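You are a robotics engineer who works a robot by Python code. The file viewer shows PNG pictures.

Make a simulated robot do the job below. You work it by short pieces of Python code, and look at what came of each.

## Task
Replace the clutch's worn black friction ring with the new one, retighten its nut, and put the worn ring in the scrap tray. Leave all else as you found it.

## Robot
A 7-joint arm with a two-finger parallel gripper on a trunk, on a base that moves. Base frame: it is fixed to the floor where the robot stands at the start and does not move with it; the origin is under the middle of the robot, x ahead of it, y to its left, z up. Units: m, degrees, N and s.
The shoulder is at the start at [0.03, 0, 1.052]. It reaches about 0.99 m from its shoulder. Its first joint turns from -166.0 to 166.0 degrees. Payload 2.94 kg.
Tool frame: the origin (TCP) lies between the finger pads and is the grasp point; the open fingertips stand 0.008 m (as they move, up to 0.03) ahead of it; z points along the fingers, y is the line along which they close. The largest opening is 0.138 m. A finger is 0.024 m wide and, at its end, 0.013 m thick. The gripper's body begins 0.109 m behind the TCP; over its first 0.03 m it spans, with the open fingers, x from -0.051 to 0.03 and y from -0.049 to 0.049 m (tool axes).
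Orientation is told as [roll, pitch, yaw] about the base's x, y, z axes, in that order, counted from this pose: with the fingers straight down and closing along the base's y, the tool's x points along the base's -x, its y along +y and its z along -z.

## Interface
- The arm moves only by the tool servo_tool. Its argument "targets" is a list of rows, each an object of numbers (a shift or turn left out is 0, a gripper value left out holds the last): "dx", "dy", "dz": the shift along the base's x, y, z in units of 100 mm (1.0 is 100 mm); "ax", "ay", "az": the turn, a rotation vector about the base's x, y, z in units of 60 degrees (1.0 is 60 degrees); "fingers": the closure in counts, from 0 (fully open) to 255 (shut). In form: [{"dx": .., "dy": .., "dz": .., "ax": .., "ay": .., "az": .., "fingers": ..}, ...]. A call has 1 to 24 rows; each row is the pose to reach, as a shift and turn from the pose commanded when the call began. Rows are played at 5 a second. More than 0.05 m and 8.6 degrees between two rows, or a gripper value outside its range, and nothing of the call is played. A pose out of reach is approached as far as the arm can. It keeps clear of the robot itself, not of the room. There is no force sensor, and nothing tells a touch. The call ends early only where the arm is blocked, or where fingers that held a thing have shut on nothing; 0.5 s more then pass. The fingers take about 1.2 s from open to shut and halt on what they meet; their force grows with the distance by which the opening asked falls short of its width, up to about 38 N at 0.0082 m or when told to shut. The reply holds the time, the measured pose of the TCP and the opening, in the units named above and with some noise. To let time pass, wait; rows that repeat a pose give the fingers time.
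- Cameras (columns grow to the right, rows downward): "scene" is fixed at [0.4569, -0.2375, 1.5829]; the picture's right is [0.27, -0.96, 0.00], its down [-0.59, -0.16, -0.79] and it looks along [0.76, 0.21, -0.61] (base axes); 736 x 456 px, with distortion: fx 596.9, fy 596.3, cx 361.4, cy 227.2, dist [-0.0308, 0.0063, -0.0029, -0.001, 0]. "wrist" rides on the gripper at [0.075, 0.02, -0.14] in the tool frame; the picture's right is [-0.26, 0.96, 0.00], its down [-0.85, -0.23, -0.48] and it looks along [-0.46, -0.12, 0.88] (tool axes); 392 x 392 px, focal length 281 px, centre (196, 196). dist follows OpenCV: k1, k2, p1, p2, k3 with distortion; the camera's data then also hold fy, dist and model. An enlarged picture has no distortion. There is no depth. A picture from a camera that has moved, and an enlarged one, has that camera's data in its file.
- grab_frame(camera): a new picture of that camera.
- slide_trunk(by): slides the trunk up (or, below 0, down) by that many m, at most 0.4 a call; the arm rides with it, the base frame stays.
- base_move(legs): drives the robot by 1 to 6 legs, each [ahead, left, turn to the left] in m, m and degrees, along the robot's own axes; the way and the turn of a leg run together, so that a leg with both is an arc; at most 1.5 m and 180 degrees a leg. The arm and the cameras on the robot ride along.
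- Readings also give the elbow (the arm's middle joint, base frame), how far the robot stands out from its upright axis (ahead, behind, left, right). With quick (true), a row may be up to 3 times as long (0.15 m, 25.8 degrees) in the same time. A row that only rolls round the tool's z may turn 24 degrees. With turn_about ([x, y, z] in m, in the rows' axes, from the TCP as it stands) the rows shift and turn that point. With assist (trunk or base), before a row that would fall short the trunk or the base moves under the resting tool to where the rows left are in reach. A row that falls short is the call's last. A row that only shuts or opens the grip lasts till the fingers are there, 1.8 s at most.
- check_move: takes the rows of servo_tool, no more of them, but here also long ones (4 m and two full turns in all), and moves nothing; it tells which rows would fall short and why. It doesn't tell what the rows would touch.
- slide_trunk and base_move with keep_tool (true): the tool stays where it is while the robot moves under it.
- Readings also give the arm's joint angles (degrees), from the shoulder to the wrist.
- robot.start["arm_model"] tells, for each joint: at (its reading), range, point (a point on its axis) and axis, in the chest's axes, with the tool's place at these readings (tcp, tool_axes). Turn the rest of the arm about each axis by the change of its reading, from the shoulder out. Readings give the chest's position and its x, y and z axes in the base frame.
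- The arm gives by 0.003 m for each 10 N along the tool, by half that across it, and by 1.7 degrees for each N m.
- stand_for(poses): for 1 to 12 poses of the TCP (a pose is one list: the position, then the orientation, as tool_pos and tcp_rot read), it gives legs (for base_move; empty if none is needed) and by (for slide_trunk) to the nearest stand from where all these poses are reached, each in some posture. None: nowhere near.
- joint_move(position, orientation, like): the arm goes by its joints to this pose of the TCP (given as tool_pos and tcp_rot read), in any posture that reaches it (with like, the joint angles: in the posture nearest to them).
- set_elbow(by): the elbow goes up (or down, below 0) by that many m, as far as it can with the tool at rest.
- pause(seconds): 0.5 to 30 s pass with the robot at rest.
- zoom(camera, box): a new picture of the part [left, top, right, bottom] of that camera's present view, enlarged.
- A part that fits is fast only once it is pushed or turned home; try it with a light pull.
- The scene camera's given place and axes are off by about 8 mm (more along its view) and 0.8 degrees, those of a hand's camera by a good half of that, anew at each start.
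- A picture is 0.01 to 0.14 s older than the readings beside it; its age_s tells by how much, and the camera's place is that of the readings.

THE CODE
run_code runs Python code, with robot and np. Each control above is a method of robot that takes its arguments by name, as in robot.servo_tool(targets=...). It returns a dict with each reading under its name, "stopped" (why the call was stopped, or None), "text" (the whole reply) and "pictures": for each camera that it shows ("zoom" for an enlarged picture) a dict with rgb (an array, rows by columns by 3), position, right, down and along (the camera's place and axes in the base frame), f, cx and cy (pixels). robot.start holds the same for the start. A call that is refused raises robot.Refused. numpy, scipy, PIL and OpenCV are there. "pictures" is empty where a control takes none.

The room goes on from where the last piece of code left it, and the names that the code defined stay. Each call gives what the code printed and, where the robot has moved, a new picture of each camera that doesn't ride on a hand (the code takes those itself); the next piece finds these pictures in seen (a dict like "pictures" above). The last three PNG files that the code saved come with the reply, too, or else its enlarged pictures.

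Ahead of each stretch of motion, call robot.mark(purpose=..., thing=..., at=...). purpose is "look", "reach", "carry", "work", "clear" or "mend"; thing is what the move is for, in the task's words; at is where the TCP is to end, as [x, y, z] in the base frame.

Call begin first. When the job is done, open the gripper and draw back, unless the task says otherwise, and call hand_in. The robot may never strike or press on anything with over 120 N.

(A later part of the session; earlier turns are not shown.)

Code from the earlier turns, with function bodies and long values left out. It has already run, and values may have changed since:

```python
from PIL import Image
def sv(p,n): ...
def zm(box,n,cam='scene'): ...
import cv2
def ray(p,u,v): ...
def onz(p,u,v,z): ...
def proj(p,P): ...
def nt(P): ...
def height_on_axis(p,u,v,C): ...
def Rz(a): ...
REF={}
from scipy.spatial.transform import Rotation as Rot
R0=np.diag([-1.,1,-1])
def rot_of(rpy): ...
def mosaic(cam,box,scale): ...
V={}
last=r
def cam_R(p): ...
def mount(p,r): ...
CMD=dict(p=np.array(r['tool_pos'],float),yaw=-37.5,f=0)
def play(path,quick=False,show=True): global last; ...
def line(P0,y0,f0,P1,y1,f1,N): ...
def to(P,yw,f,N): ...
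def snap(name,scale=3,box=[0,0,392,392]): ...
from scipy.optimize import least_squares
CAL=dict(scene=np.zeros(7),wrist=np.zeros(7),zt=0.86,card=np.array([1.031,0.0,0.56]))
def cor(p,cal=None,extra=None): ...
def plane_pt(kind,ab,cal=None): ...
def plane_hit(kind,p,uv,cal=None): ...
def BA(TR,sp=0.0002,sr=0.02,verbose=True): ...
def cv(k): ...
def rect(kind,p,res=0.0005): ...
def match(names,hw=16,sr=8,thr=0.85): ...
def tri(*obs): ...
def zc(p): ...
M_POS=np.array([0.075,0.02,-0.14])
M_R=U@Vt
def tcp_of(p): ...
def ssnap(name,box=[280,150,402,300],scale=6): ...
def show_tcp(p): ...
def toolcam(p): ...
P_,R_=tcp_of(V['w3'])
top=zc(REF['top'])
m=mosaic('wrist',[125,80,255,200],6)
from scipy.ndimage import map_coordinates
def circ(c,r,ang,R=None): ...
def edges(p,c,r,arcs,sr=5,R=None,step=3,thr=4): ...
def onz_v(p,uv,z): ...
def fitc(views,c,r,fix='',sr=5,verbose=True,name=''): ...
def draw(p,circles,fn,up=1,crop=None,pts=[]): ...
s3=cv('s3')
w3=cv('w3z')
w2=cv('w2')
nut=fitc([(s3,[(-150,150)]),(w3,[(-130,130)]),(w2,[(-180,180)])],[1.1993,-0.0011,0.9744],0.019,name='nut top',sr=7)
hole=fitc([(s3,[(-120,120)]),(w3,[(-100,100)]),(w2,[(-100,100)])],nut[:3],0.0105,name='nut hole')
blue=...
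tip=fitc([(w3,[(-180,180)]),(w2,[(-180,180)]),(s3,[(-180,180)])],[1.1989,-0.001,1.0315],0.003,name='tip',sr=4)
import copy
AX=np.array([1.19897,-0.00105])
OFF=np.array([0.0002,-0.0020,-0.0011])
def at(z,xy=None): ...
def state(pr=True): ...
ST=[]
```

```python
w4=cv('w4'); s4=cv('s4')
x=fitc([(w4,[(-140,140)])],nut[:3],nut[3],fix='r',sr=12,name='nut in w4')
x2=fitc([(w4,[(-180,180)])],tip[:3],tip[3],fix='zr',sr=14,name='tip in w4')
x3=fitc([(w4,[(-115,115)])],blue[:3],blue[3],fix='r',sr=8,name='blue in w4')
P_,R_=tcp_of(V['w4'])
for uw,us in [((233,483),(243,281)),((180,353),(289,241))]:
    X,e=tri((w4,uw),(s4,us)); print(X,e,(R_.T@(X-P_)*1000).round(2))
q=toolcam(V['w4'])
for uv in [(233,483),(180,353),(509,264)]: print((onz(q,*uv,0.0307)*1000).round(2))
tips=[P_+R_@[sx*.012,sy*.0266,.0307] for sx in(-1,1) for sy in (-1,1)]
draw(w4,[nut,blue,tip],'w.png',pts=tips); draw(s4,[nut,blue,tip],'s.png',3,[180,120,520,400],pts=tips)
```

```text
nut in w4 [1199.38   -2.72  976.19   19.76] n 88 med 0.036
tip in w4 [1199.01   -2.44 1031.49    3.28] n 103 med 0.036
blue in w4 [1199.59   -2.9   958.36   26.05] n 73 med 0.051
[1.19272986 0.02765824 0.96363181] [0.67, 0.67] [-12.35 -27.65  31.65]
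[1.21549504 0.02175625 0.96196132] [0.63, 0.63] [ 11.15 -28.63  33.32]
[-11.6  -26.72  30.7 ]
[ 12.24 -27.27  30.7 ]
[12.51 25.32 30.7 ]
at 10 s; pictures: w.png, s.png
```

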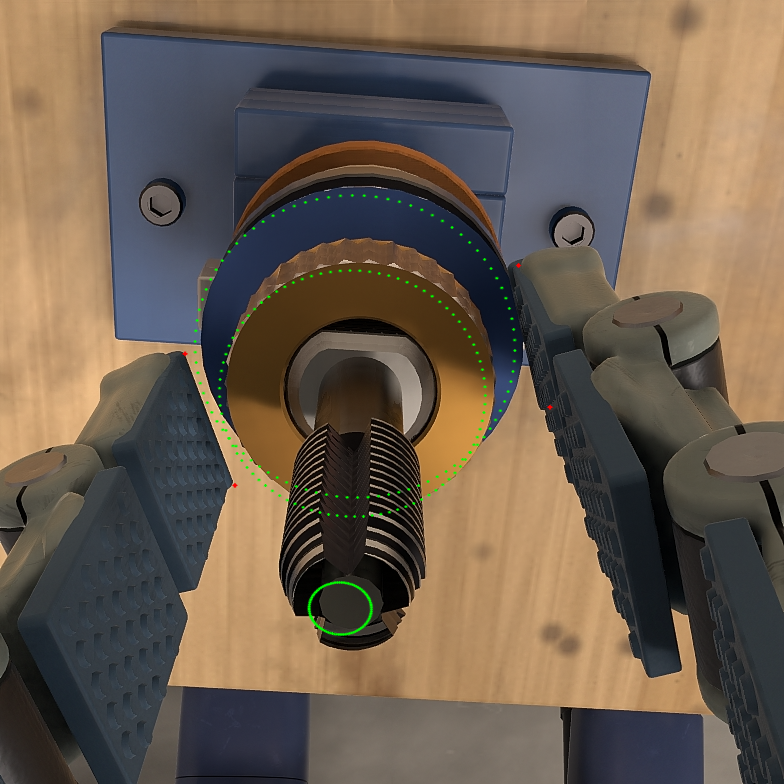

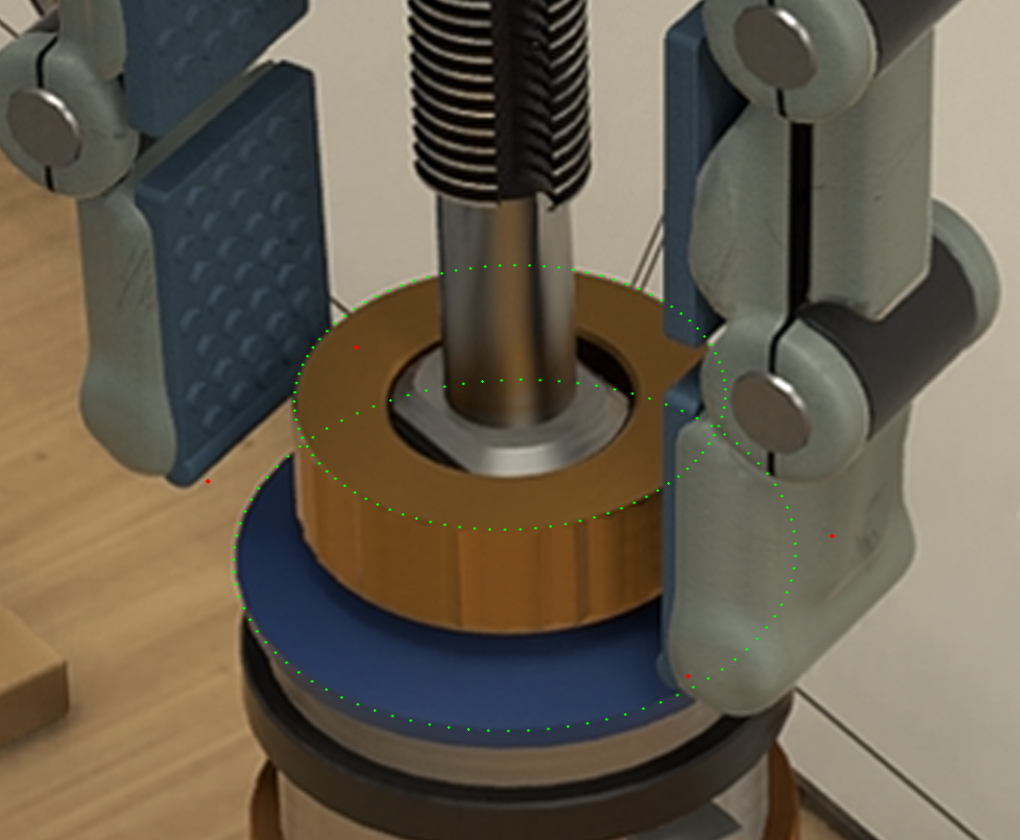

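```python
V['w4z']=V['w4']; snap('w4')
def fuse(k):
    p=V[k]
    if 'raw' not in p: p['raw']={kk:p[kk] for kk in ['position','right','down','along']}
    Pc,Rc=tcp_of(p['raw']); Pr=np.array(p['read']['tool_pos']); Rr=rot_of(p['read']['tcp_rot']); Rm=rot_of([0,0,p['cmd']['yaw']])
    P_=0.5*(p['cmd']['p']+OFF)+0.25*(Pc+Pr); R_=Rot.from_matrix([Rc,Rr,Rm]).mean([.4,.35,.25]).as_matrix()
    Rw=R_@M_R; p.update(position=P_+R_@M_POS,right=Rw[:,0],down=Rw[:,1],along=Rw[:,2]); return (Pc+Pr)/2-p['cmd']['p']
WN=['w1','w2','w3','w4']
d=np.array([fuse(k) for k in WN]); print(d*1000); OFF=d.mean(0); print(OFF)
for k in WN+['w4z']: fuse(k)
V['w3z']['read']=V['w3']['read']; V['w3z']['cmd']=V['w3']['cmd']; fuse('w3z')
TIPOBS=[('w1','w1',.1379,[(1,-1,(205,570)),(1,1,(942,377)),(-1,-1,(260,668))]),('w2','w2',.1003,[(1,-1,(316,517)),(1,1,(812,385)),(-1,-1,(363,615))]),('w3','w3',.0649,[(1,-1,(403,485)),(1,1,(718,398)),(-1,-1,(443,581))]),('w4','w4z',.0512,[(1,-1,(181,352)),(1,1,(509,264)),(-1,-1,(233,483))])]
TIPS=[(2,'s3',-1,-1,(213,251)),(2,'s3',1,-1,(251,207)),(3,'s4',-1,-1,(244.5,280.5)),(1,'s2',1,1,(420,248)),(1,'s2',-1,1,(468,269))]
def BA2(TR,sp=0.0005,sr=0.07):
    names=sorted({k for _,o in TR for k in o}); wn=[k for k in names if V[k]['cam']=='wrist']
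    G={}
    for i,(kind,o) in enumerate(TR):
        for k,uv in o.items(): G.setdefault((kind,k),[]).append((i,*uv))
    G={k:np.array(v) for k,v in G.items()}
    idx=np.concatenate([g[:,0].astype(int) for g in G.values()]); cnt=np.bincount(idx,minlength=len(TR))
    def un(x): return dict(scene=x[:7],wrist=x[7:14],zt=x[14],card=x[15:18]),{k:x[24+6*i:30+6*i] for i,k in enumerate(wn)}
    def errs(x):
        cal,ex=un(x); cams={k:cor(V[k],cal,ex.get(k)) for k in names}
        Pp=np.concatenate([plane_hit(kind,cams[k],g[:,1:],cal) for (kind,k),g in G.items()])
        m=np.stack([np.bincount(idx,Pp[:,j],len(TR)) for j in range(3)],1)/cnt[:,None]
        mp=M_POS+M_R@cal['wrist'][:3]; mR=M_R@Rot.from_rotvec(cal['wrist'][3:6]).as_matrix(); te=[]
        def corner(i,sx,sy):
            c=cams[TIPOBS[i][0]]; R_=cam_R(c)@mR.T; P_=c['position']-R_@mp; return P_+R_@[sx*x[23],sy*(TIPOBS[i][2]/2+x[22]),x[18+i]]
        for i,(k,kz,wd,ob) in enumerate(TIPOBS):
            c=cor(V[kz],cal,ex[k])
            for sx,sy,uv in ob: te.append((proj(c,corner(i,sx,sy))-uv)/1.0)
        for i,k,sx,sy,uv in TIPS: te.append((proj(cor(V[k],cal),corner(i,sx,sy))-uv)/1.5)
        return Pp-m[idx],np.concatenate(te)
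    x0=np.zeros(24+6*len(wn)); x0[14:24]=[.86,1.031,0,.56,.008,.023,.029,.029,.0005,.0118]
    x=x0.copy(); x[:18]=np.concatenate([CAL['scene'],CAL['wrist'],[CAL['zt']],CAL['card']])
    sig=np.array([.006,.006,.01]+[.01]*3+[.002]+[.004,.004,.006]+[.006]*3+[.002]+[1,.05,.05,.2]+[.0005,.01,.01,.01,.001,.0005]+([sp]*3+[np.radians(sr)]*3)*len(wn))
    wt=np.ones(len(idx))
    for it in range(5):
        def f(x): e,te=errs(x); return np.concatenate([(e*wt[:,None]).ravel()/0.0001,te,(x-x0)/sig])
        s=least_squares(f,x,x_scale=sig); x=s.x
        e=np.linalg.norm(errs(x)[0],axis=1); sc=max(2*np.median(e),1e-4); wt=1/(1+(e/sc)**2)
    cal,ex=un(x); CAL.update(cal); sd=np.sqrt(np.diag(np.linalg.inv(s.jac.T@s.jac)))
    for k in wn: V[k]['extra']=ex[k]
    print('n',len(TR),'med err mm',np.median(e)*1000,'tips',(x[18:24]*1000).round(2),errs(x)[1].round(1))
    for k,o in (('scene',0),('wrist',7)): print(k,(cal[k][:3]*1000).round(2),np.degrees(cal[k][3:6]).round(3),cal[k][6].round(4),'sd',(sd[o:o+3]*1000).round(2))
    print('zt',cal['zt'],sd[14],'card',cal['card'])
    for k in wn: print(k,(ex[k][:3]*1000).round(2),np.degrees(ex[k][3:]).round(3))
NM=['s1']+WN
TR=match(NM,sr=12,thr=.8); BA2(TR)
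TR=match(NM,sr=5,thr=.8); BA2(TR)
V['w3z']['extra']=V['w3']['extra']; V['w4z']['extra']=V['w4']['extra']
def tool_from_cam(c):
    mp=M_POS+M_R@CAL['wrist'][:3]; mR=M_R@Rot.from_rotvec(CAL['wrist'][3:6]).as_matrix()
    R_=cam_R(c)@mR.T; return c['position']-R_@mp,R_
for k in WN:
    P_,R_=tool_from_cam(cv(k)); print(k,(P_*1000).round(2),((P_-V[k]['cmd']['p'])*1000).round(2),Rot.from_matrix(R_@R0).as_euler('xyz',degrees=True).round(2))
s3=cv('s3'); w3=cv('w3z'); w2=cv('w2'); w4=cv('w4z')
X,e=tri((zc(REF['top']),(348,54)),(cv('w2'),(716,204)),(cv('w3'),(576,478))); dX=X-tip[:3]; print(dX,e)
nut=fitc([(s3,[(-150,150)]),(w3,[(-130,130)]),(w4,[(-130,130)]),(w2,[(-180,180)])],nut[:3]+dX,nut[3],name='nut top')
blue=fitc([(s3,[(-130,-80),(80,130)]),(w3,[(-130,-80),(80,130)]),(w2,[(-180,180)])],blue[:3]+dX,0.026,name='blue rim')
tip=fitc([(w3,[(-180,180)]),(w4,[(-180,180)]),(w2,[(-180,180)]),(s3,[(-180,180)])],X,0.0033,name='tip',sr=4)
```

```text
[[ 0.39884357 -0.4413214  -0.56179586]
 [ 2.03823425 -1.28270943 -0.86415369]
 [ 0.2286511  -1.32700462 -0.38915214]
 [-1.42466463 -0.73859763  0.14631607]]
[ 0.00031027 -0.00094741 -0.0004172 ]
{('table', 's1'): 104, ('table', 'w1'): 102, ('table', 'w2'): 80, ('table', 'w3'): 37, ('table', 'w4'): 27, ('card', 's1'): 19, ('card', 'w1'): 27, ('card', 'w2'): 14, ('card', 'w3'): 7, ('card', 'w4'): 0}
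n 156 med err mm 0.0436098450175035 tips [ 8.   21.98 27.86 28.91  0.45 11.83] [ 0.7 -0.  -0.1 -0.6  0.5  1.2  0.8 -0.4  1.  -0.8 -0.9 -1.4  0.7 -0.9 -1.6  2.3  0.2  0.5  0.1  0.1  0.3 -0.  -1.7 -0.3 -1.8  0.7  0.6 -0.2 -0.4  0.4 -0.9
 -1.5 -0.1 -1.2]
scene [9.1  0.23 3.8 ] [-0.089 -0.038  0.188] -0.0003 sd [1.08 0.65 2.88]
wrist [3.6  7.8  8.69] [ 0.113 -0.036  0.318] 0.0002 sd [0.16 0.28 0.6 ]
zt 0.8595688083400773 0.0009259951812742679 card [1.02876303 0.00916231 0.57697947]
w1 [0.17 0.06 0.22] [ 0.034 -0.02   0.035]
w2 [0.44 0.08 0.06] [ 0.048  0.003 -0.061]
w3 [ 0.18 -0.   -0.08] [-0.002  0.016  0.049]
w4 [-0.81 -0.08 -0.19] [ 0.008  0.042 -0.02 ]
{('table', 's1'): 103, ('table', 'w1'): 96, ('table', 'w2'): 80, ('table', 'w3'): 42, ('table', 'w4'): 28, ('card', 's1'): 18, ('card', 'w1'): 26, ('card', 'w2'): 14, ('card', 'w3'): 6, ('card', 'w4'): 0}
n 155 med err mm 0.04150320303837671 tips [ 8.   21.95 27.82 28.82  0.42 11.82] [ 0.6 -0.1 -0.  -0.7  0.5  1.2  0.7 -0.4  1.  -0.8 -1.  -1.4  0.8 -0.9 -1.7  2.3  0.2  0.5  0.1  0.2  0.2  0.1 -1.7 -0.2 -1.8  0.6  0.6 -0.3 -0.3  0.7 -0.9
 -1.5 -0.1 -1.3]
scene [9.15 0.32 4.42] [-0.08  -0.042  0.185] -0.0006 sd [1.08 0.65 2.85]
wrist [3.57 7.81 8.78] [ 0.113 -0.026  0.321] 0.0002 sd [0.16 0.28 0.6 ]
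zt 0.8597010348156379 0.000921584533611175 card [1.02862082 0.00913956 0.57699896]
w1 [0.15 0.07 0.26] [ 0.031 -0.022  0.04 ]
w2 [0.49 0.06 0.1 ] [ 0.057  0.012 -0.059]
w3 [ 0.13 -0.01 -0.01] [0.002 0.005 0.051]
w4 [-0.8  -0.06 -0.34] [-0.008  0.059 -0.029]
w1 [1068.4   -59.52 1117.56] [ 0.6  -0.52 -0.24] [  0.03   0.04 -37.49]
w2 [1142.03  -23.08 1099.18] [ 1.58 -0.87 -0.58] [  -0.16    0.07 -112.69]
w3 [1199.86   -0.4  1073.59] [ 0.36 -1.2  -0.41] [  0.    -0.11 170.84]
w4 [1197.29    0.06  995.17] [-1.48 -0.89 -0.43] [ -0.    -0.05 163.  ]
[0.00016232 0.0003474  0.00290381] [0.1, 0.17, 0.09]
nut top [1199.24   -0.74  978.7    19.61] n 330 med 0.063
blue rim [1199.26   -0.75  960.59   25.89] n 183 med 0.058
tip [1199.17   -0.74 1034.3     3.27] n 394 med 0.051
at 10 s; pictures: 165_zoom.png, 166_zoom.png, 167_zoom.png
```

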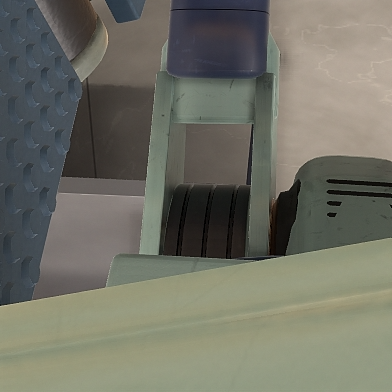

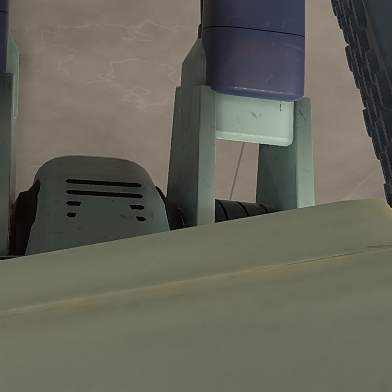

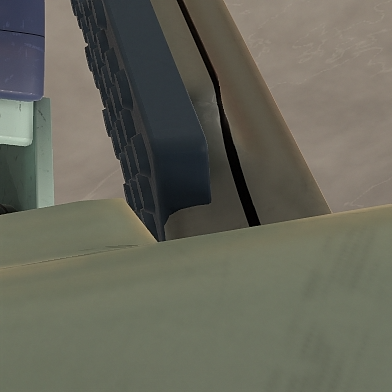

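```python
AX=np.array([1.19922,-0.00074]); NUT0=nut.copy(); BLUE0=blue.copy(); TIP0=tip.copy()
OFF=np.array([-0.0009,-0.0009,-0.0004])
def sview(box=[300,205,380,275]):
    return zc(robot.zoom(camera='scene',box=box)['pictures']['zoom'])
robot.mark(purpose='reach',thing="clutch's nut",at=[1.199,-0.001,0.995])
r=play([(at(0.9948),-197,172),(at(0.9948),-197,215)])
sv(snap('w5',4,[100,70,296,266]),'w0.png')
robot.mark(purpose='work',thing="clutch's nut",at=[1.199,-0.001,0.996])
try:
    r=play(to(at(0.9958),-17,215,9))
except robot.Refused as e: print('refused',e)
s=sview(); x=fitc([(s,[(-60,30),(110,250)])],NUT0[:3]+[0,0,.001],NUT0[3],fix='xy',sr=8,name='nut'); draw(s,[x],'s.png',2)
sv(snap('w6',4,[100,70,296,266]),'w.png')
```

```text
t 11.1 pos [1.1999, -0.0002, 0.9931] err mm [-0.2 -0.4 -2.1] rot [-0.1, 0.0, 162.9] cmdyaw -197 f 215 w 0.0392 j [-25.3, 18.8, -19.1, 97.1, 6.6, 65.3, 163.9] chest z 1.0522
t 13.4 pos [1.2011, 0.0001, 0.9949] err mm [ 1.  -0.1 -1.3] rot [-0.2, 0.2, -17.7] cmdyaw -17.0 f 215.0 w 0.0396 j [-3.1, 18.4, 8.5, 96.8, -3.0, 65.1, -7.4] chest z 1.0522
nut [1199.24   -0.74  978.71   19.53] n 47 med 0.085
at 13 s; pictures: scene, w0.png, s.png, w.png
```

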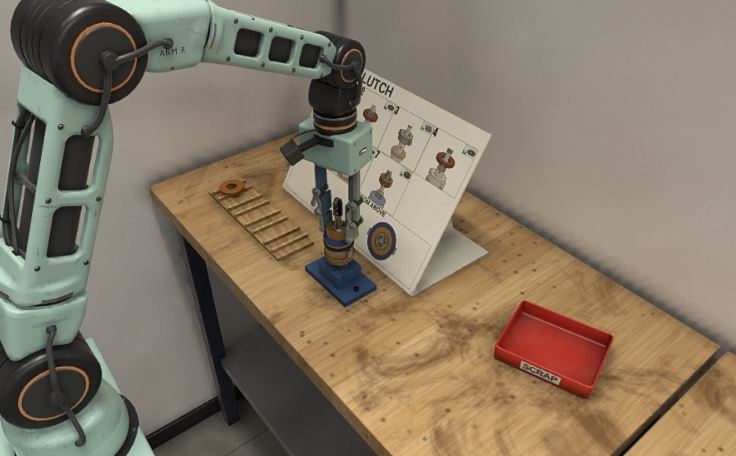

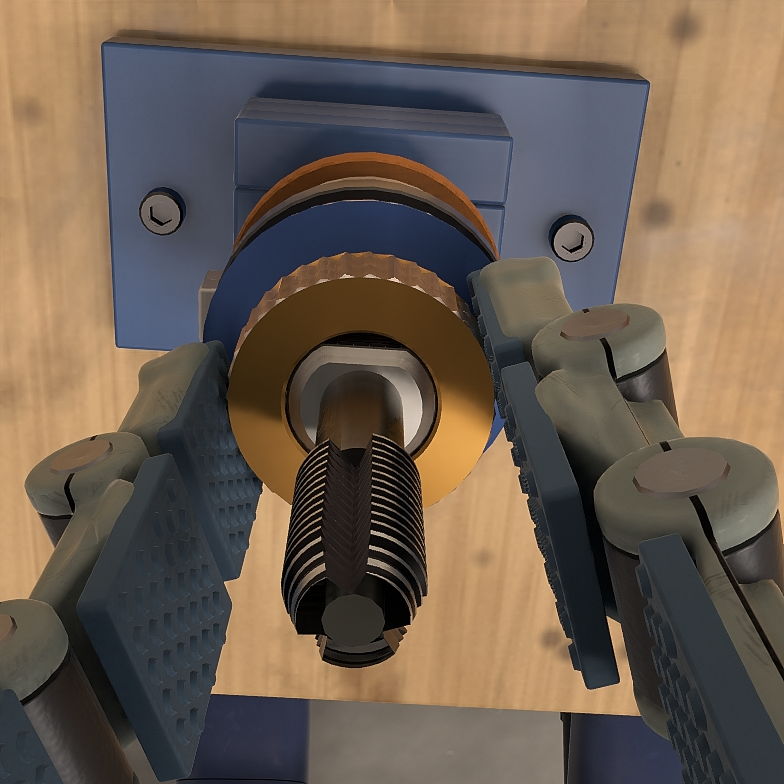

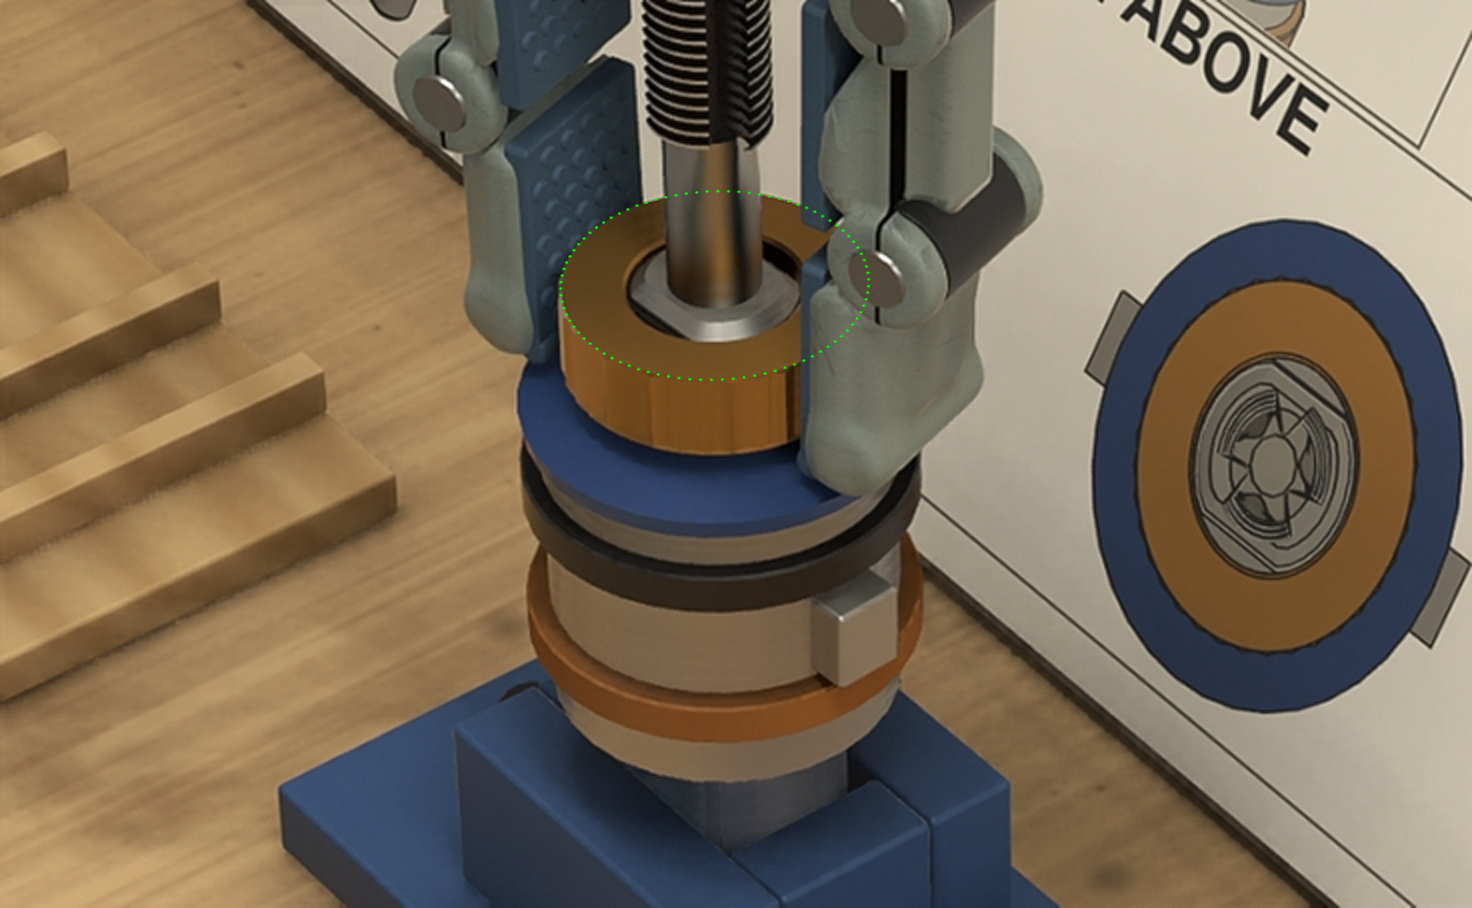

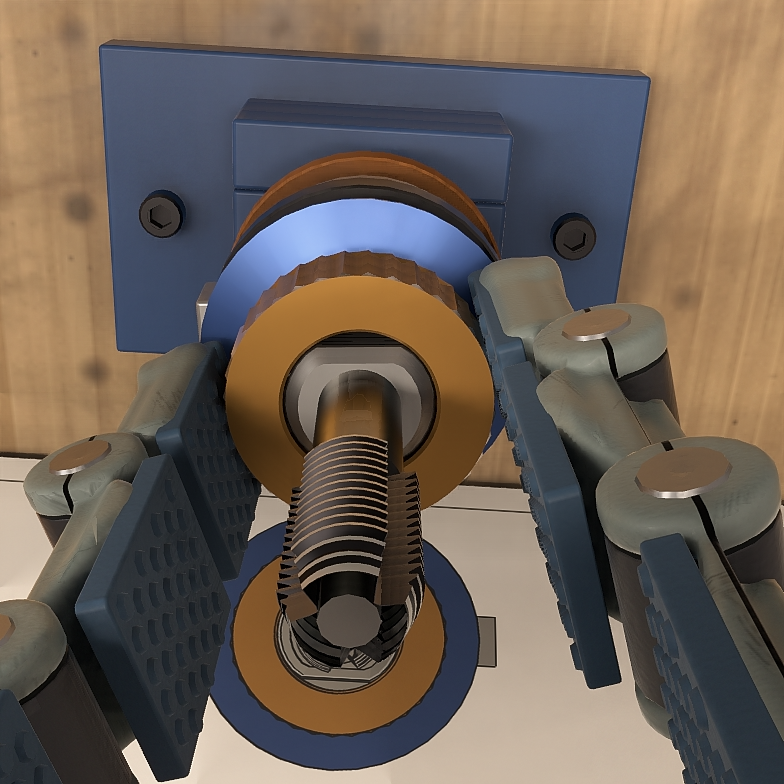

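```python
def side(p,r,z0=0.915,z1=1.0,a=(-75,75),xy=None):
    xy=AX if xy is None else xy
    d=p['position'][:2]-xy; a0=np.arctan2(d[1],d[0]); ang=a0+np.radians(np.arange(a[0],a[1],.5)); zs=np.arange(z1,z0,-0.0001)
    Z,A_=np.meshgrid(zs,ang,indexing='ij'); uv=proj(p,np.stack([xy[0]+r*np.cos(A_),xy[1]+r*np.sin(A_),Z],-1)).astype(np.float32)
    return cv2.remap(p['rgb'],uv[...,0],uv[...,1],cv2.INTER_CUBIC),zs
from scipy.signal import find_peaks
from scipy.ndimage import gaussian_filter1d
def zedges(p,r,z0,z1,a=(-20,20),xy=None):
    im,zs=side(p,r,z0,z1,a,xy); g=np.linalg.norm(gaussian_filter1d(im.astype(float).mean(1),1.5,axis=0,order=1),axis=1); pk,_=find_peaks(g,height=1.0,prominence=.7)
    return [(round(float(zs[i])*1000,1),round(float(g[i]),1)) for i in pk]
ref=zc(REF['mid'])
for p in (ref,s): print(zedges(p,.0196,.962,.99)); print('   ',zedges(p,.0259,.94,.964,(-30,0)))
Image.fromarray(np.hstack([side(p,.0196,.95,.99)[0] for p in (ref,s)])).resize((1200,800)).save('s.png')
Image.fromarray(np.vstack([V[k]['rgb'][230:380,220:510] for k in('w5','w6')])).resize((1160,1200),Image.BICUBIC).save('w.png')
```

```text
[(989.8, 1.7), (987.9, 9.6), (987.2, 1.6), (984.8, 17.8), (978.7, 9.3), (978.1, 1.7), (967.2, 5.9), (966.6, 22.8), (963.5, 4.0)]
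    [(960.6, 11.9), (958.3, 11.0), (956.2, 1.3), (953.9, 16.3), (953.2, 2.3), (951.9, 8.8), (951.1, 5.5), (946.6, 2.1), (945.9, 22.5)]
[(989.2, 1.2), (987.9, 8.4), (987.2, 1.9), (984.8, 16.3), (978.8, 1.2), (967.3, 6.1), (966.7, 21.4), (963.9, 2.7)]
    [(960.7, 6.0), (958.4, 10.5), (956.8, 1.0), (956.1, 1.0), (954.1, 16.8), (953.3, 2.0), (952.0, 6.7), (951.3, 3.6), (946.8, 2.4), (946.1, 21.6), (945.4, 2.7)]
at 13 s; pictures: s.png, w.png
```

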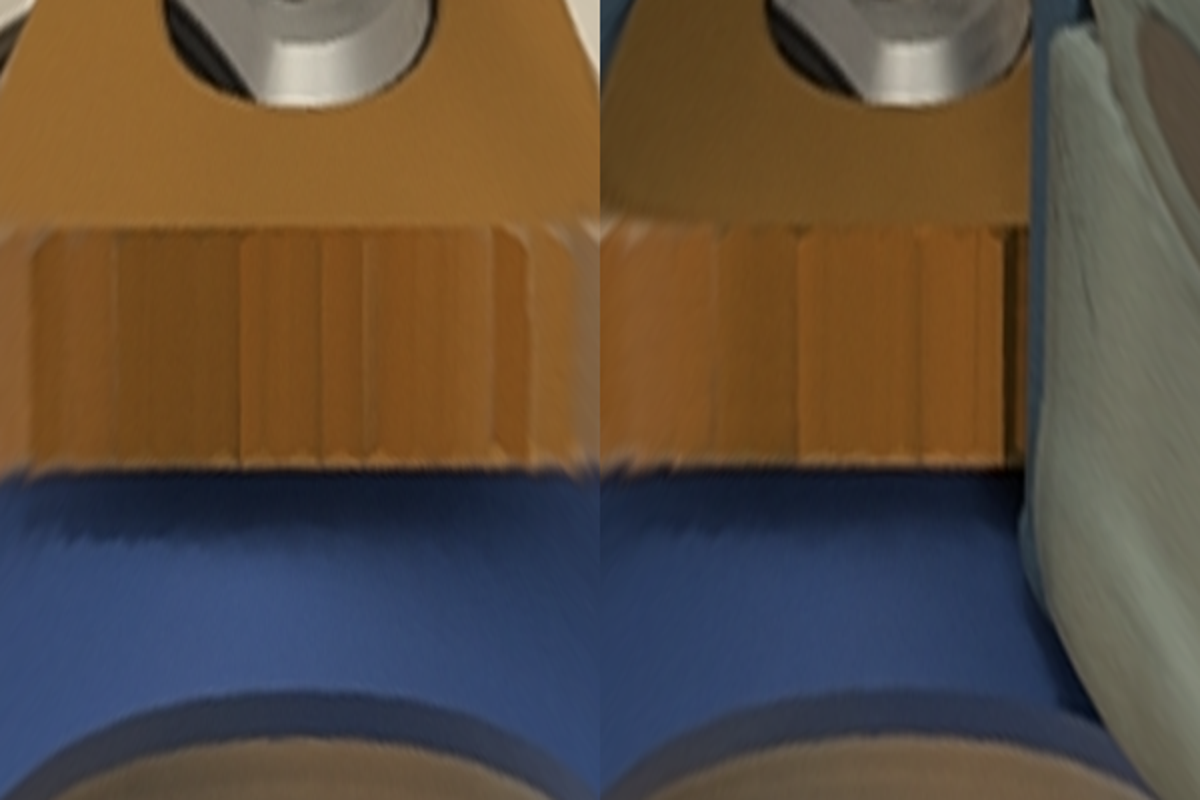

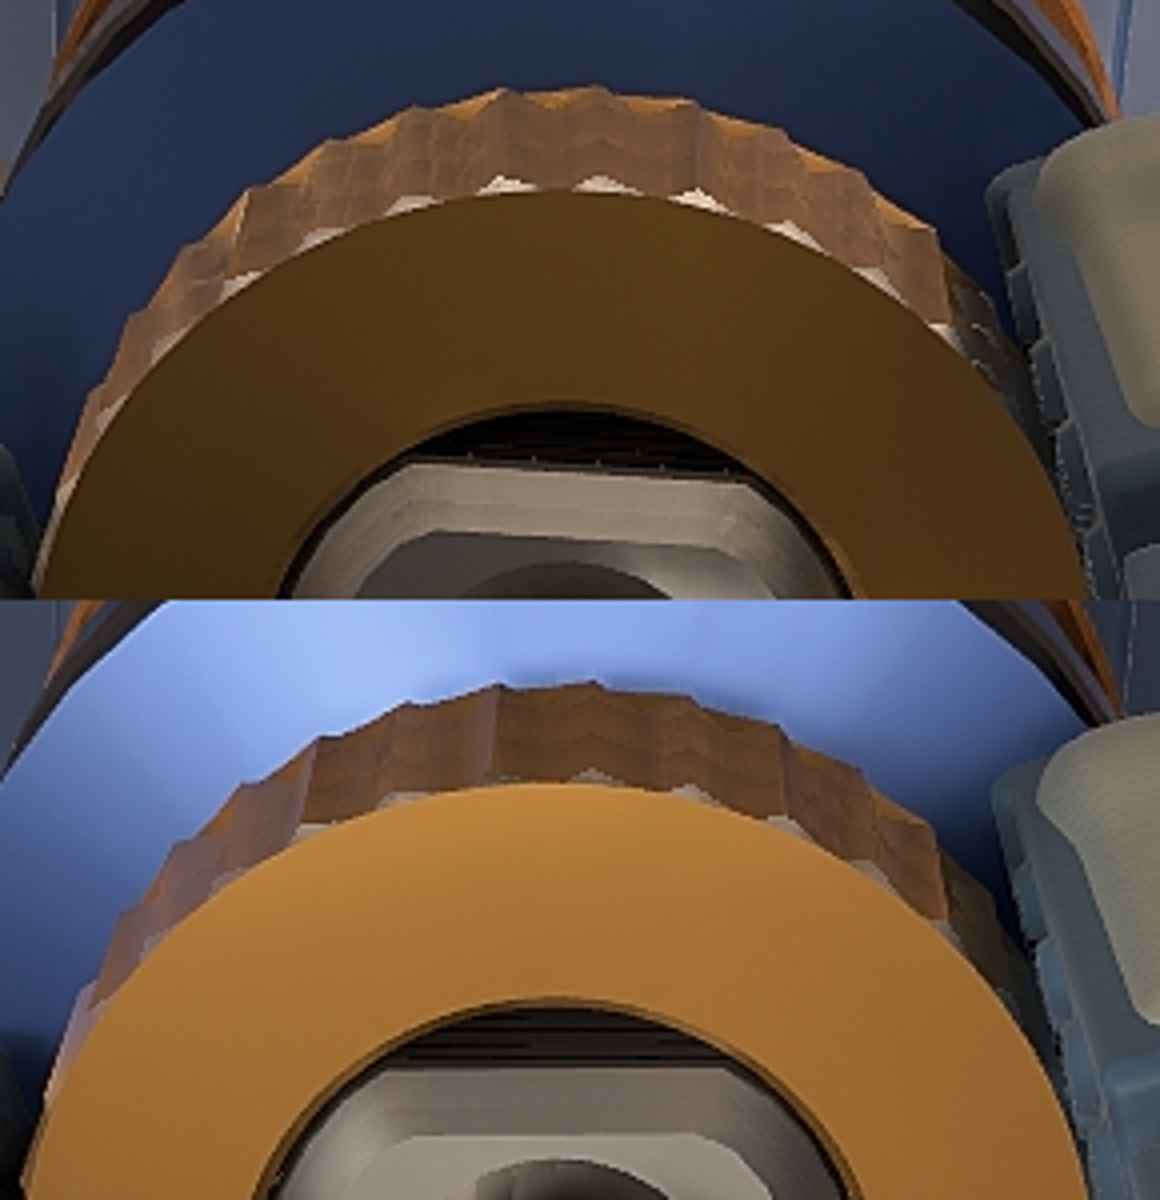

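```python
outs=[];outs2=[]
for k in ('w4z','w5','w6'):
    c=cor(V[k]); x=fitc([(c,[(-60,60),(-130,-100),(100,130)])],NUT0[:3],NUT0[3],fix='zr',sr=12,name=k)
    d=c['position']-x[:3]; a0=np.arctan2(d[1],d[0]); print(np.degrees(a0))
    ang=a0+np.radians(np.arange(-130,130,.25)); rr=np.arange(.0115,.0205,.00005)
    Rr,A_=np.meshgrid(rr,ang,indexing='ij'); uv=proj(c,np.stack([x[0]+Rr*np.cos(A_),x[1]+Rr*np.sin(A_),0*Rr+x[2]],-1)).astype(np.float32)
    g=np.log(cv2.remap(c['rgb'].astype(np.float32)[...,:2].mean(2),uv[...,0],uv[...,1],cv2.INTER_CUBIC).clip(0)+5); outs.append(np.clip(128+4000*(cv2.GaussianBlur(g,(0,0),2)-cv2.GaussianBlur(g,(0,0),10)),0,255))
    ang=a0+np.radians(np.arange(-52,52,.1)); zs=np.arange(.979,.966,-.0001); Z,A_=np.meshgrid(zs,ang,indexing='ij'); uv=proj(c,np.stack([x[0]+.0198*np.cos(A_),x[1]+.0198*np.sin(A_),Z],-1)).astype(np.float32)
    g=np.log(cv2.remap(c['rgb'].astype(np.float32).mean(2),uv[...,0],uv[...,1],cv2.INTER_CUBIC).clip(0)+5); outs2.append(np.clip(128+1500*(g-np.median(g[30:100],0)),0,255))
Image.fromarray(np.vstack(outs+outs2).astype('uint8')).save('w.png')
print(last['text']); state()
```

```text
w4z [1200.51   -0.94  978.7    19.61] n 62 med 0.036
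-35.397268264083245
w5 [1199.76   -2.22  978.7    19.61] n 54 med 0.052
-35.07878385297793
w6 [1197.52    0.15  978.7    19.61] n 45 med 0.05
143.79167599904494
clock: 13.4
tool_pos: [1.2011, 0.0001, 0.9949]
tcp_rot: [-0.2, 0.2, -17.7]
grip_width: 0.0396
joint angles: [-3.1, 18.4, 8.5, 96.8, -3.0, 65.1, -7.4]
elbow: [0.9002, 0.1421, 1.3848]
joints allow a turn about the tool's z of: [190.0, -210.0]
trunk travel left (down, up): [-0.273, 0.181]
robot x, y, heading: [0.7541, 0.2372, -37.5]
stands out: [0.553, 0.283, 0.283, 0.283]
chest position: [0.7557, 0.2378, 1.0522]
chest axes: [[0.7933, -0.6088, -0.0007], [0.6088, 0.7933, -0.0002], [0.0007, -0.0002, 1.0]]
true tcp [1199.18   -0.44  992.1 ] -cmd [-0.94 -0.6  -4.1 ] tip-axis [-0.13  0.31] rpy [ -0.02   0.17 -17.66]
at 13 s; pictures: w.png
```

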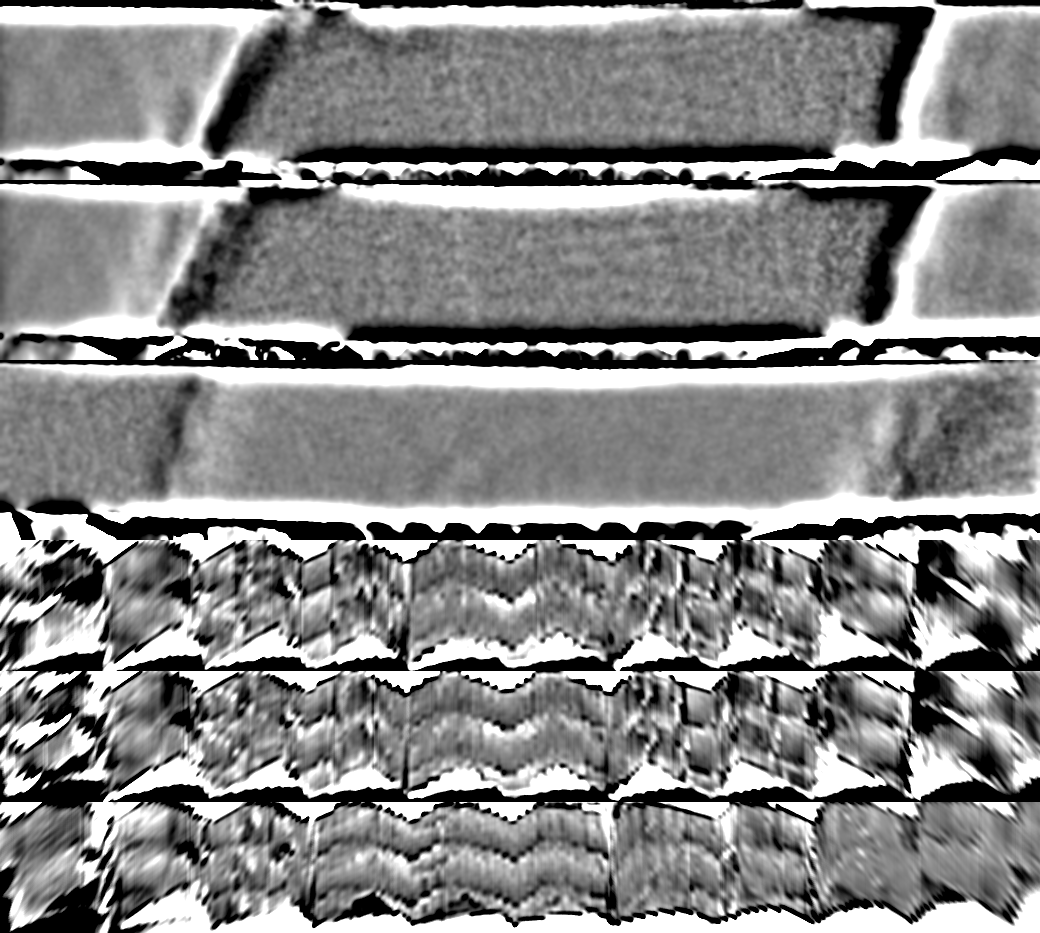

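```python
# reference map of the bench from calibrated views, and localisation of any wrist view against it
MAP={k:rect('table',cv(k)) for k in ['s1','w1','w2','w3','w4']}
def localize(k,hw=14,sr=9,thr=.75,verbose=True):
    p=V[k]; fuse(k); ex=np.zeros(6)
    for it in range(2):
        c=cor(p,None,ex); im,ok,(a0,b0,res)=rect('table',c); e=hw+sr+1
        m=cv2.erode(ok.astype('uint8'),np.ones((2*hw+5,2*hw+5),'uint8'),borderValue=0); m[:e]=0;m[-e:]=0;m[:,:e]=0;m[:,-e:]=0
        F=cv2.goodFeaturesToTrack(np.clip(im,-.08,.08),900,0.004,9,mask=m,blockSize=9); UV=[];XX=[]
        for x,y in F[:,0].astype(int):
            T=im[y-hw:y+hw+1,x-hw:x+hw+1]
            for kk,(im2,ok2,_) in MAP.items():
                if not ok2[y-e:y+e,x-e:x+e].all(): continue
                cc=cv2.matchTemplate(im2[y-hw-sr:y+hw+sr+1,x-hw-sr:x+hw+sr+1],T,cv2.TM_CCOEFF_NORMED); j,i=np.unravel_index(cc.argmax(),cc.shape)
                if cc[j,i]<thr or min(i,j)<1 or max(i,j)>2*sr-1: continue
                g=np.array([cc[j,i+1]-cc[j,i-1],cc[j+1,i]-cc[j-1,i]])/2; hxy=(cc[j+1,i+1]+cc[j-1,i-1]-cc[j+1,i-1]-cc[j-1,i+1])/4
                Hh=np.array([[cc[j,i+1]+cc[j,i-1]-2*cc[j,i],hxy],[hxy,cc[j+1,i]+cc[j-1,i]-2*cc[j,i]]]); ev=np.linalg.eigvalsh(-Hh)
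                if ev[0]<0.01 or ev[0]<0.1*ev[1]: continue
                dd=-np.linalg.solve(Hh,g)
                UV.append(proj(c,plane_pt('table',[a0+y*res,b0+x*res]))); XX.append(plane_pt('table',[a0+(y+j-sr+dd[1])*res,b0+(x+i-sr+dd[0])*res]))
        UV=np.array(UV);XX=np.array(XX); sig=np.array([.001]*3+[np.radians(.15)]*3); wt=np.ones(len(UV))
        for q in range(6):
            ex=least_squares(lambda v:np.concatenate([((proj(cor(p,None,v),XX)-UV)*wt[:,None]).ravel()/.5,v/sig]),ex,x_scale=sig).x
            er=np.linalg.norm(proj(cor(p,None,ex),XX)-UV,axis=1); wt=1/(1+(er/max(.5,1.5*np.median(er)))**2)
    p['extra']=ex; P_,R_=tool_from_cam(cv(k))
    if verbose: print(k,'n',len(UV),'med px',np.median(er).round(2),'tcp',(P_*1000).round(2),'-cmd',((P_-p['cmd']['p'])*1000).round(2),'tips-axis',(((P_+R_@[0,0,.027])[:2]-AX)*1000).round(2),Rot.from_matrix(R_@R0).as_euler('xyz',degrees=True).round(2))
    return P_,R_
snap('w6f'); localize('w6f')
def in_tool(k,c,r,arcs,fix='r',sr=10,verbose=True):
    """circle fit in a frame that rides with the tool (z up, x,y = -tool x, tool y)"""
    mp=M_POS+M_R@CAL['wrist'][:3]; mR=R0@M_R@Rot.from_rotvec(CAL['wrist'][3:6]).as_matrix()
    q=dict(V[k]); q.update(position=R0@mp,right=mR[:,0],down=mR[:,1],along=mR[:,2],f=V[k]['f']*(1+CAL['wrist'][6]))
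    if c is None: return q
    return fitc([(q,arcs)],c,r,fix=fix,sr=sr,name=k,verbose=verbose)
for k in ('w4z','w5','w6'):
    x=in_tool(k,[-.0015 if k=='w4z' else 0,0,-.016],NUT0[3],[(-135,135)]); in_tool(k,x[:3]+[0,0,.0556],TIP0[3],[(-180,180)],fix='z')
sv(V['w6f'],'w.png')
```

```text
w6f n 425 med px 0.26 tcp [1200.56   -0.99  994.07] -cmd [ 0.44 -1.15 -2.13] tips-axis [ 1.23 -0.25] [ -0.05   0.21 -17.7 ]
w4z [ -2.36   0.31 -17.23  19.61] n 85 med 0.033
w4z [-1.91  0.1  38.37  3.68] n 76 med 0.07
w5 [ -0.45  -0.1  -16.88  19.61] n 84 med 0.034
w5 [ 0.06 -0.25 38.72  3.63] n 80 med 0.068
w6 [ -1.18  -0.1  -15.42  19.61] n 83 med 0.033
w6 [-1.36 -0.21 40.18  3.26] n 121 med 0.028
at 13 s; pictures: w.png
```

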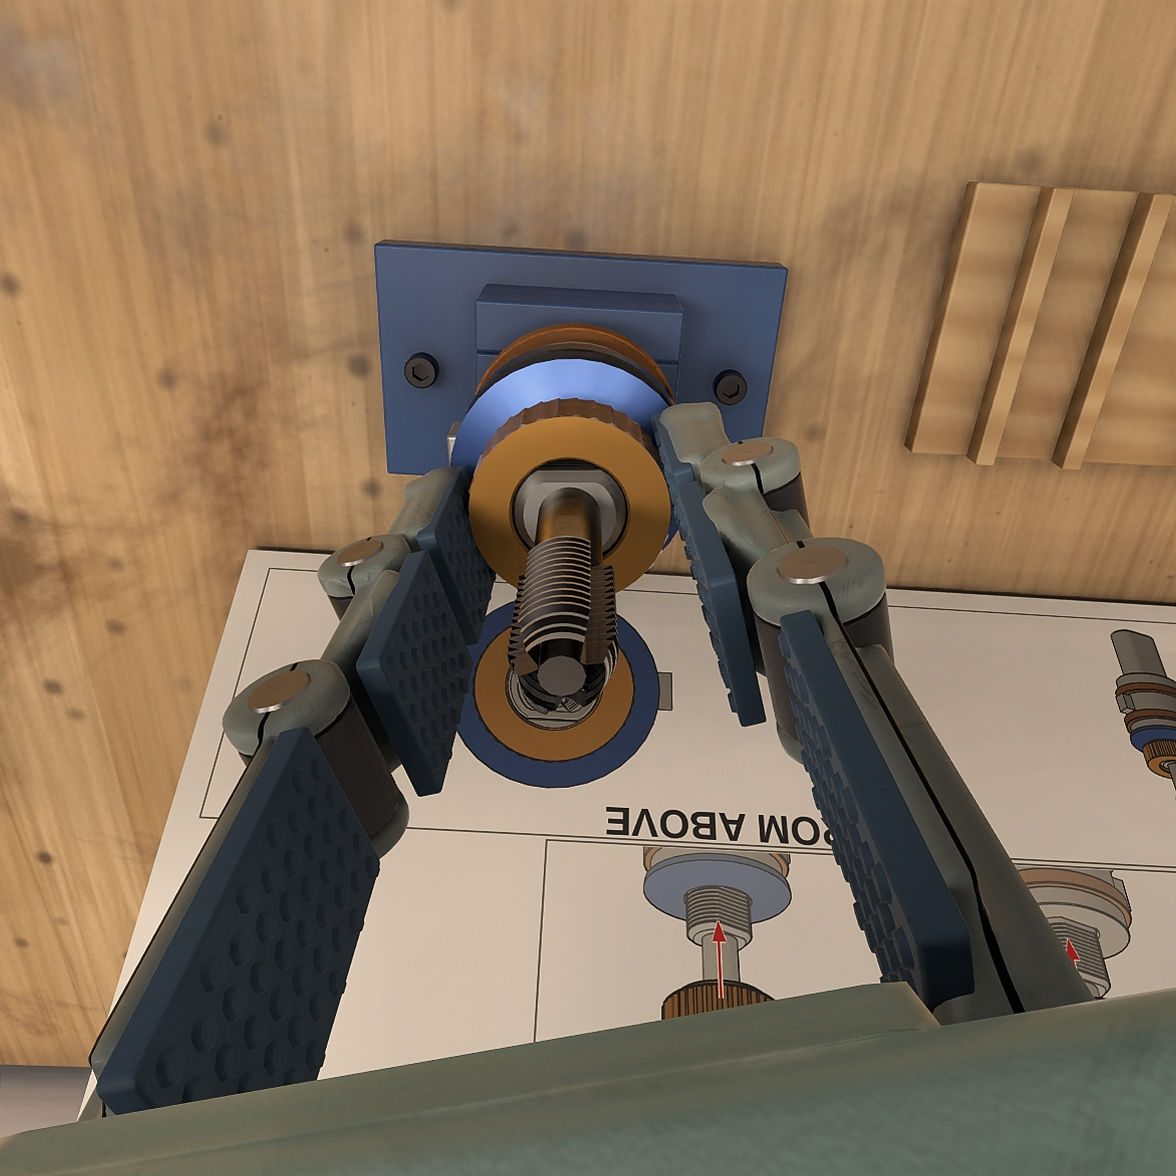

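```python
now=robot.zoom(camera='scene',box=[300,215,380,275])['pictures']['zoom']; now2=robot.zoom(camera='scene',box=[300,192,380,252])['pictures']['zoom']
A_=np.hstack([REF['mid']['rgb'][:,200:520],now['rgb'][:,200:520],np.clip(128+2*(now['rgb'][:,200:520].astype(int)-REF['mid']['rgb'][:,200:520]),0,255).astype('uint8')])
B_=np.hstack([REF['top']['rgb'][:250,200:520],now2['rgb'][:250,200:520],np.clip(128+2*(now2['rgb'][:250,200:520].astype(int)-REF['top']['rgb'][:250,200:520]),0,255).astype('uint8')])
Image.fromarray(np.vstack([B_,A_])).resize((1920,1408),Image.BICUBIC).save('s.png')
a1=robot.zoom(camera='wrist',box=[207,280,272,345])['pictures']['zoom']; a2=robot.zoom(camera='wrist',box=[158,125,223,190])['pictures']['zoom']
Image.fromarray(np.hstack([a1['rgb'][::-1,::-1],a2['rgb'][::-1,::-1]])).resize((1568,784),Image.BICUBIC).save('w.png')
```

```text
at 13 s; pictures: s.png, w.png
```

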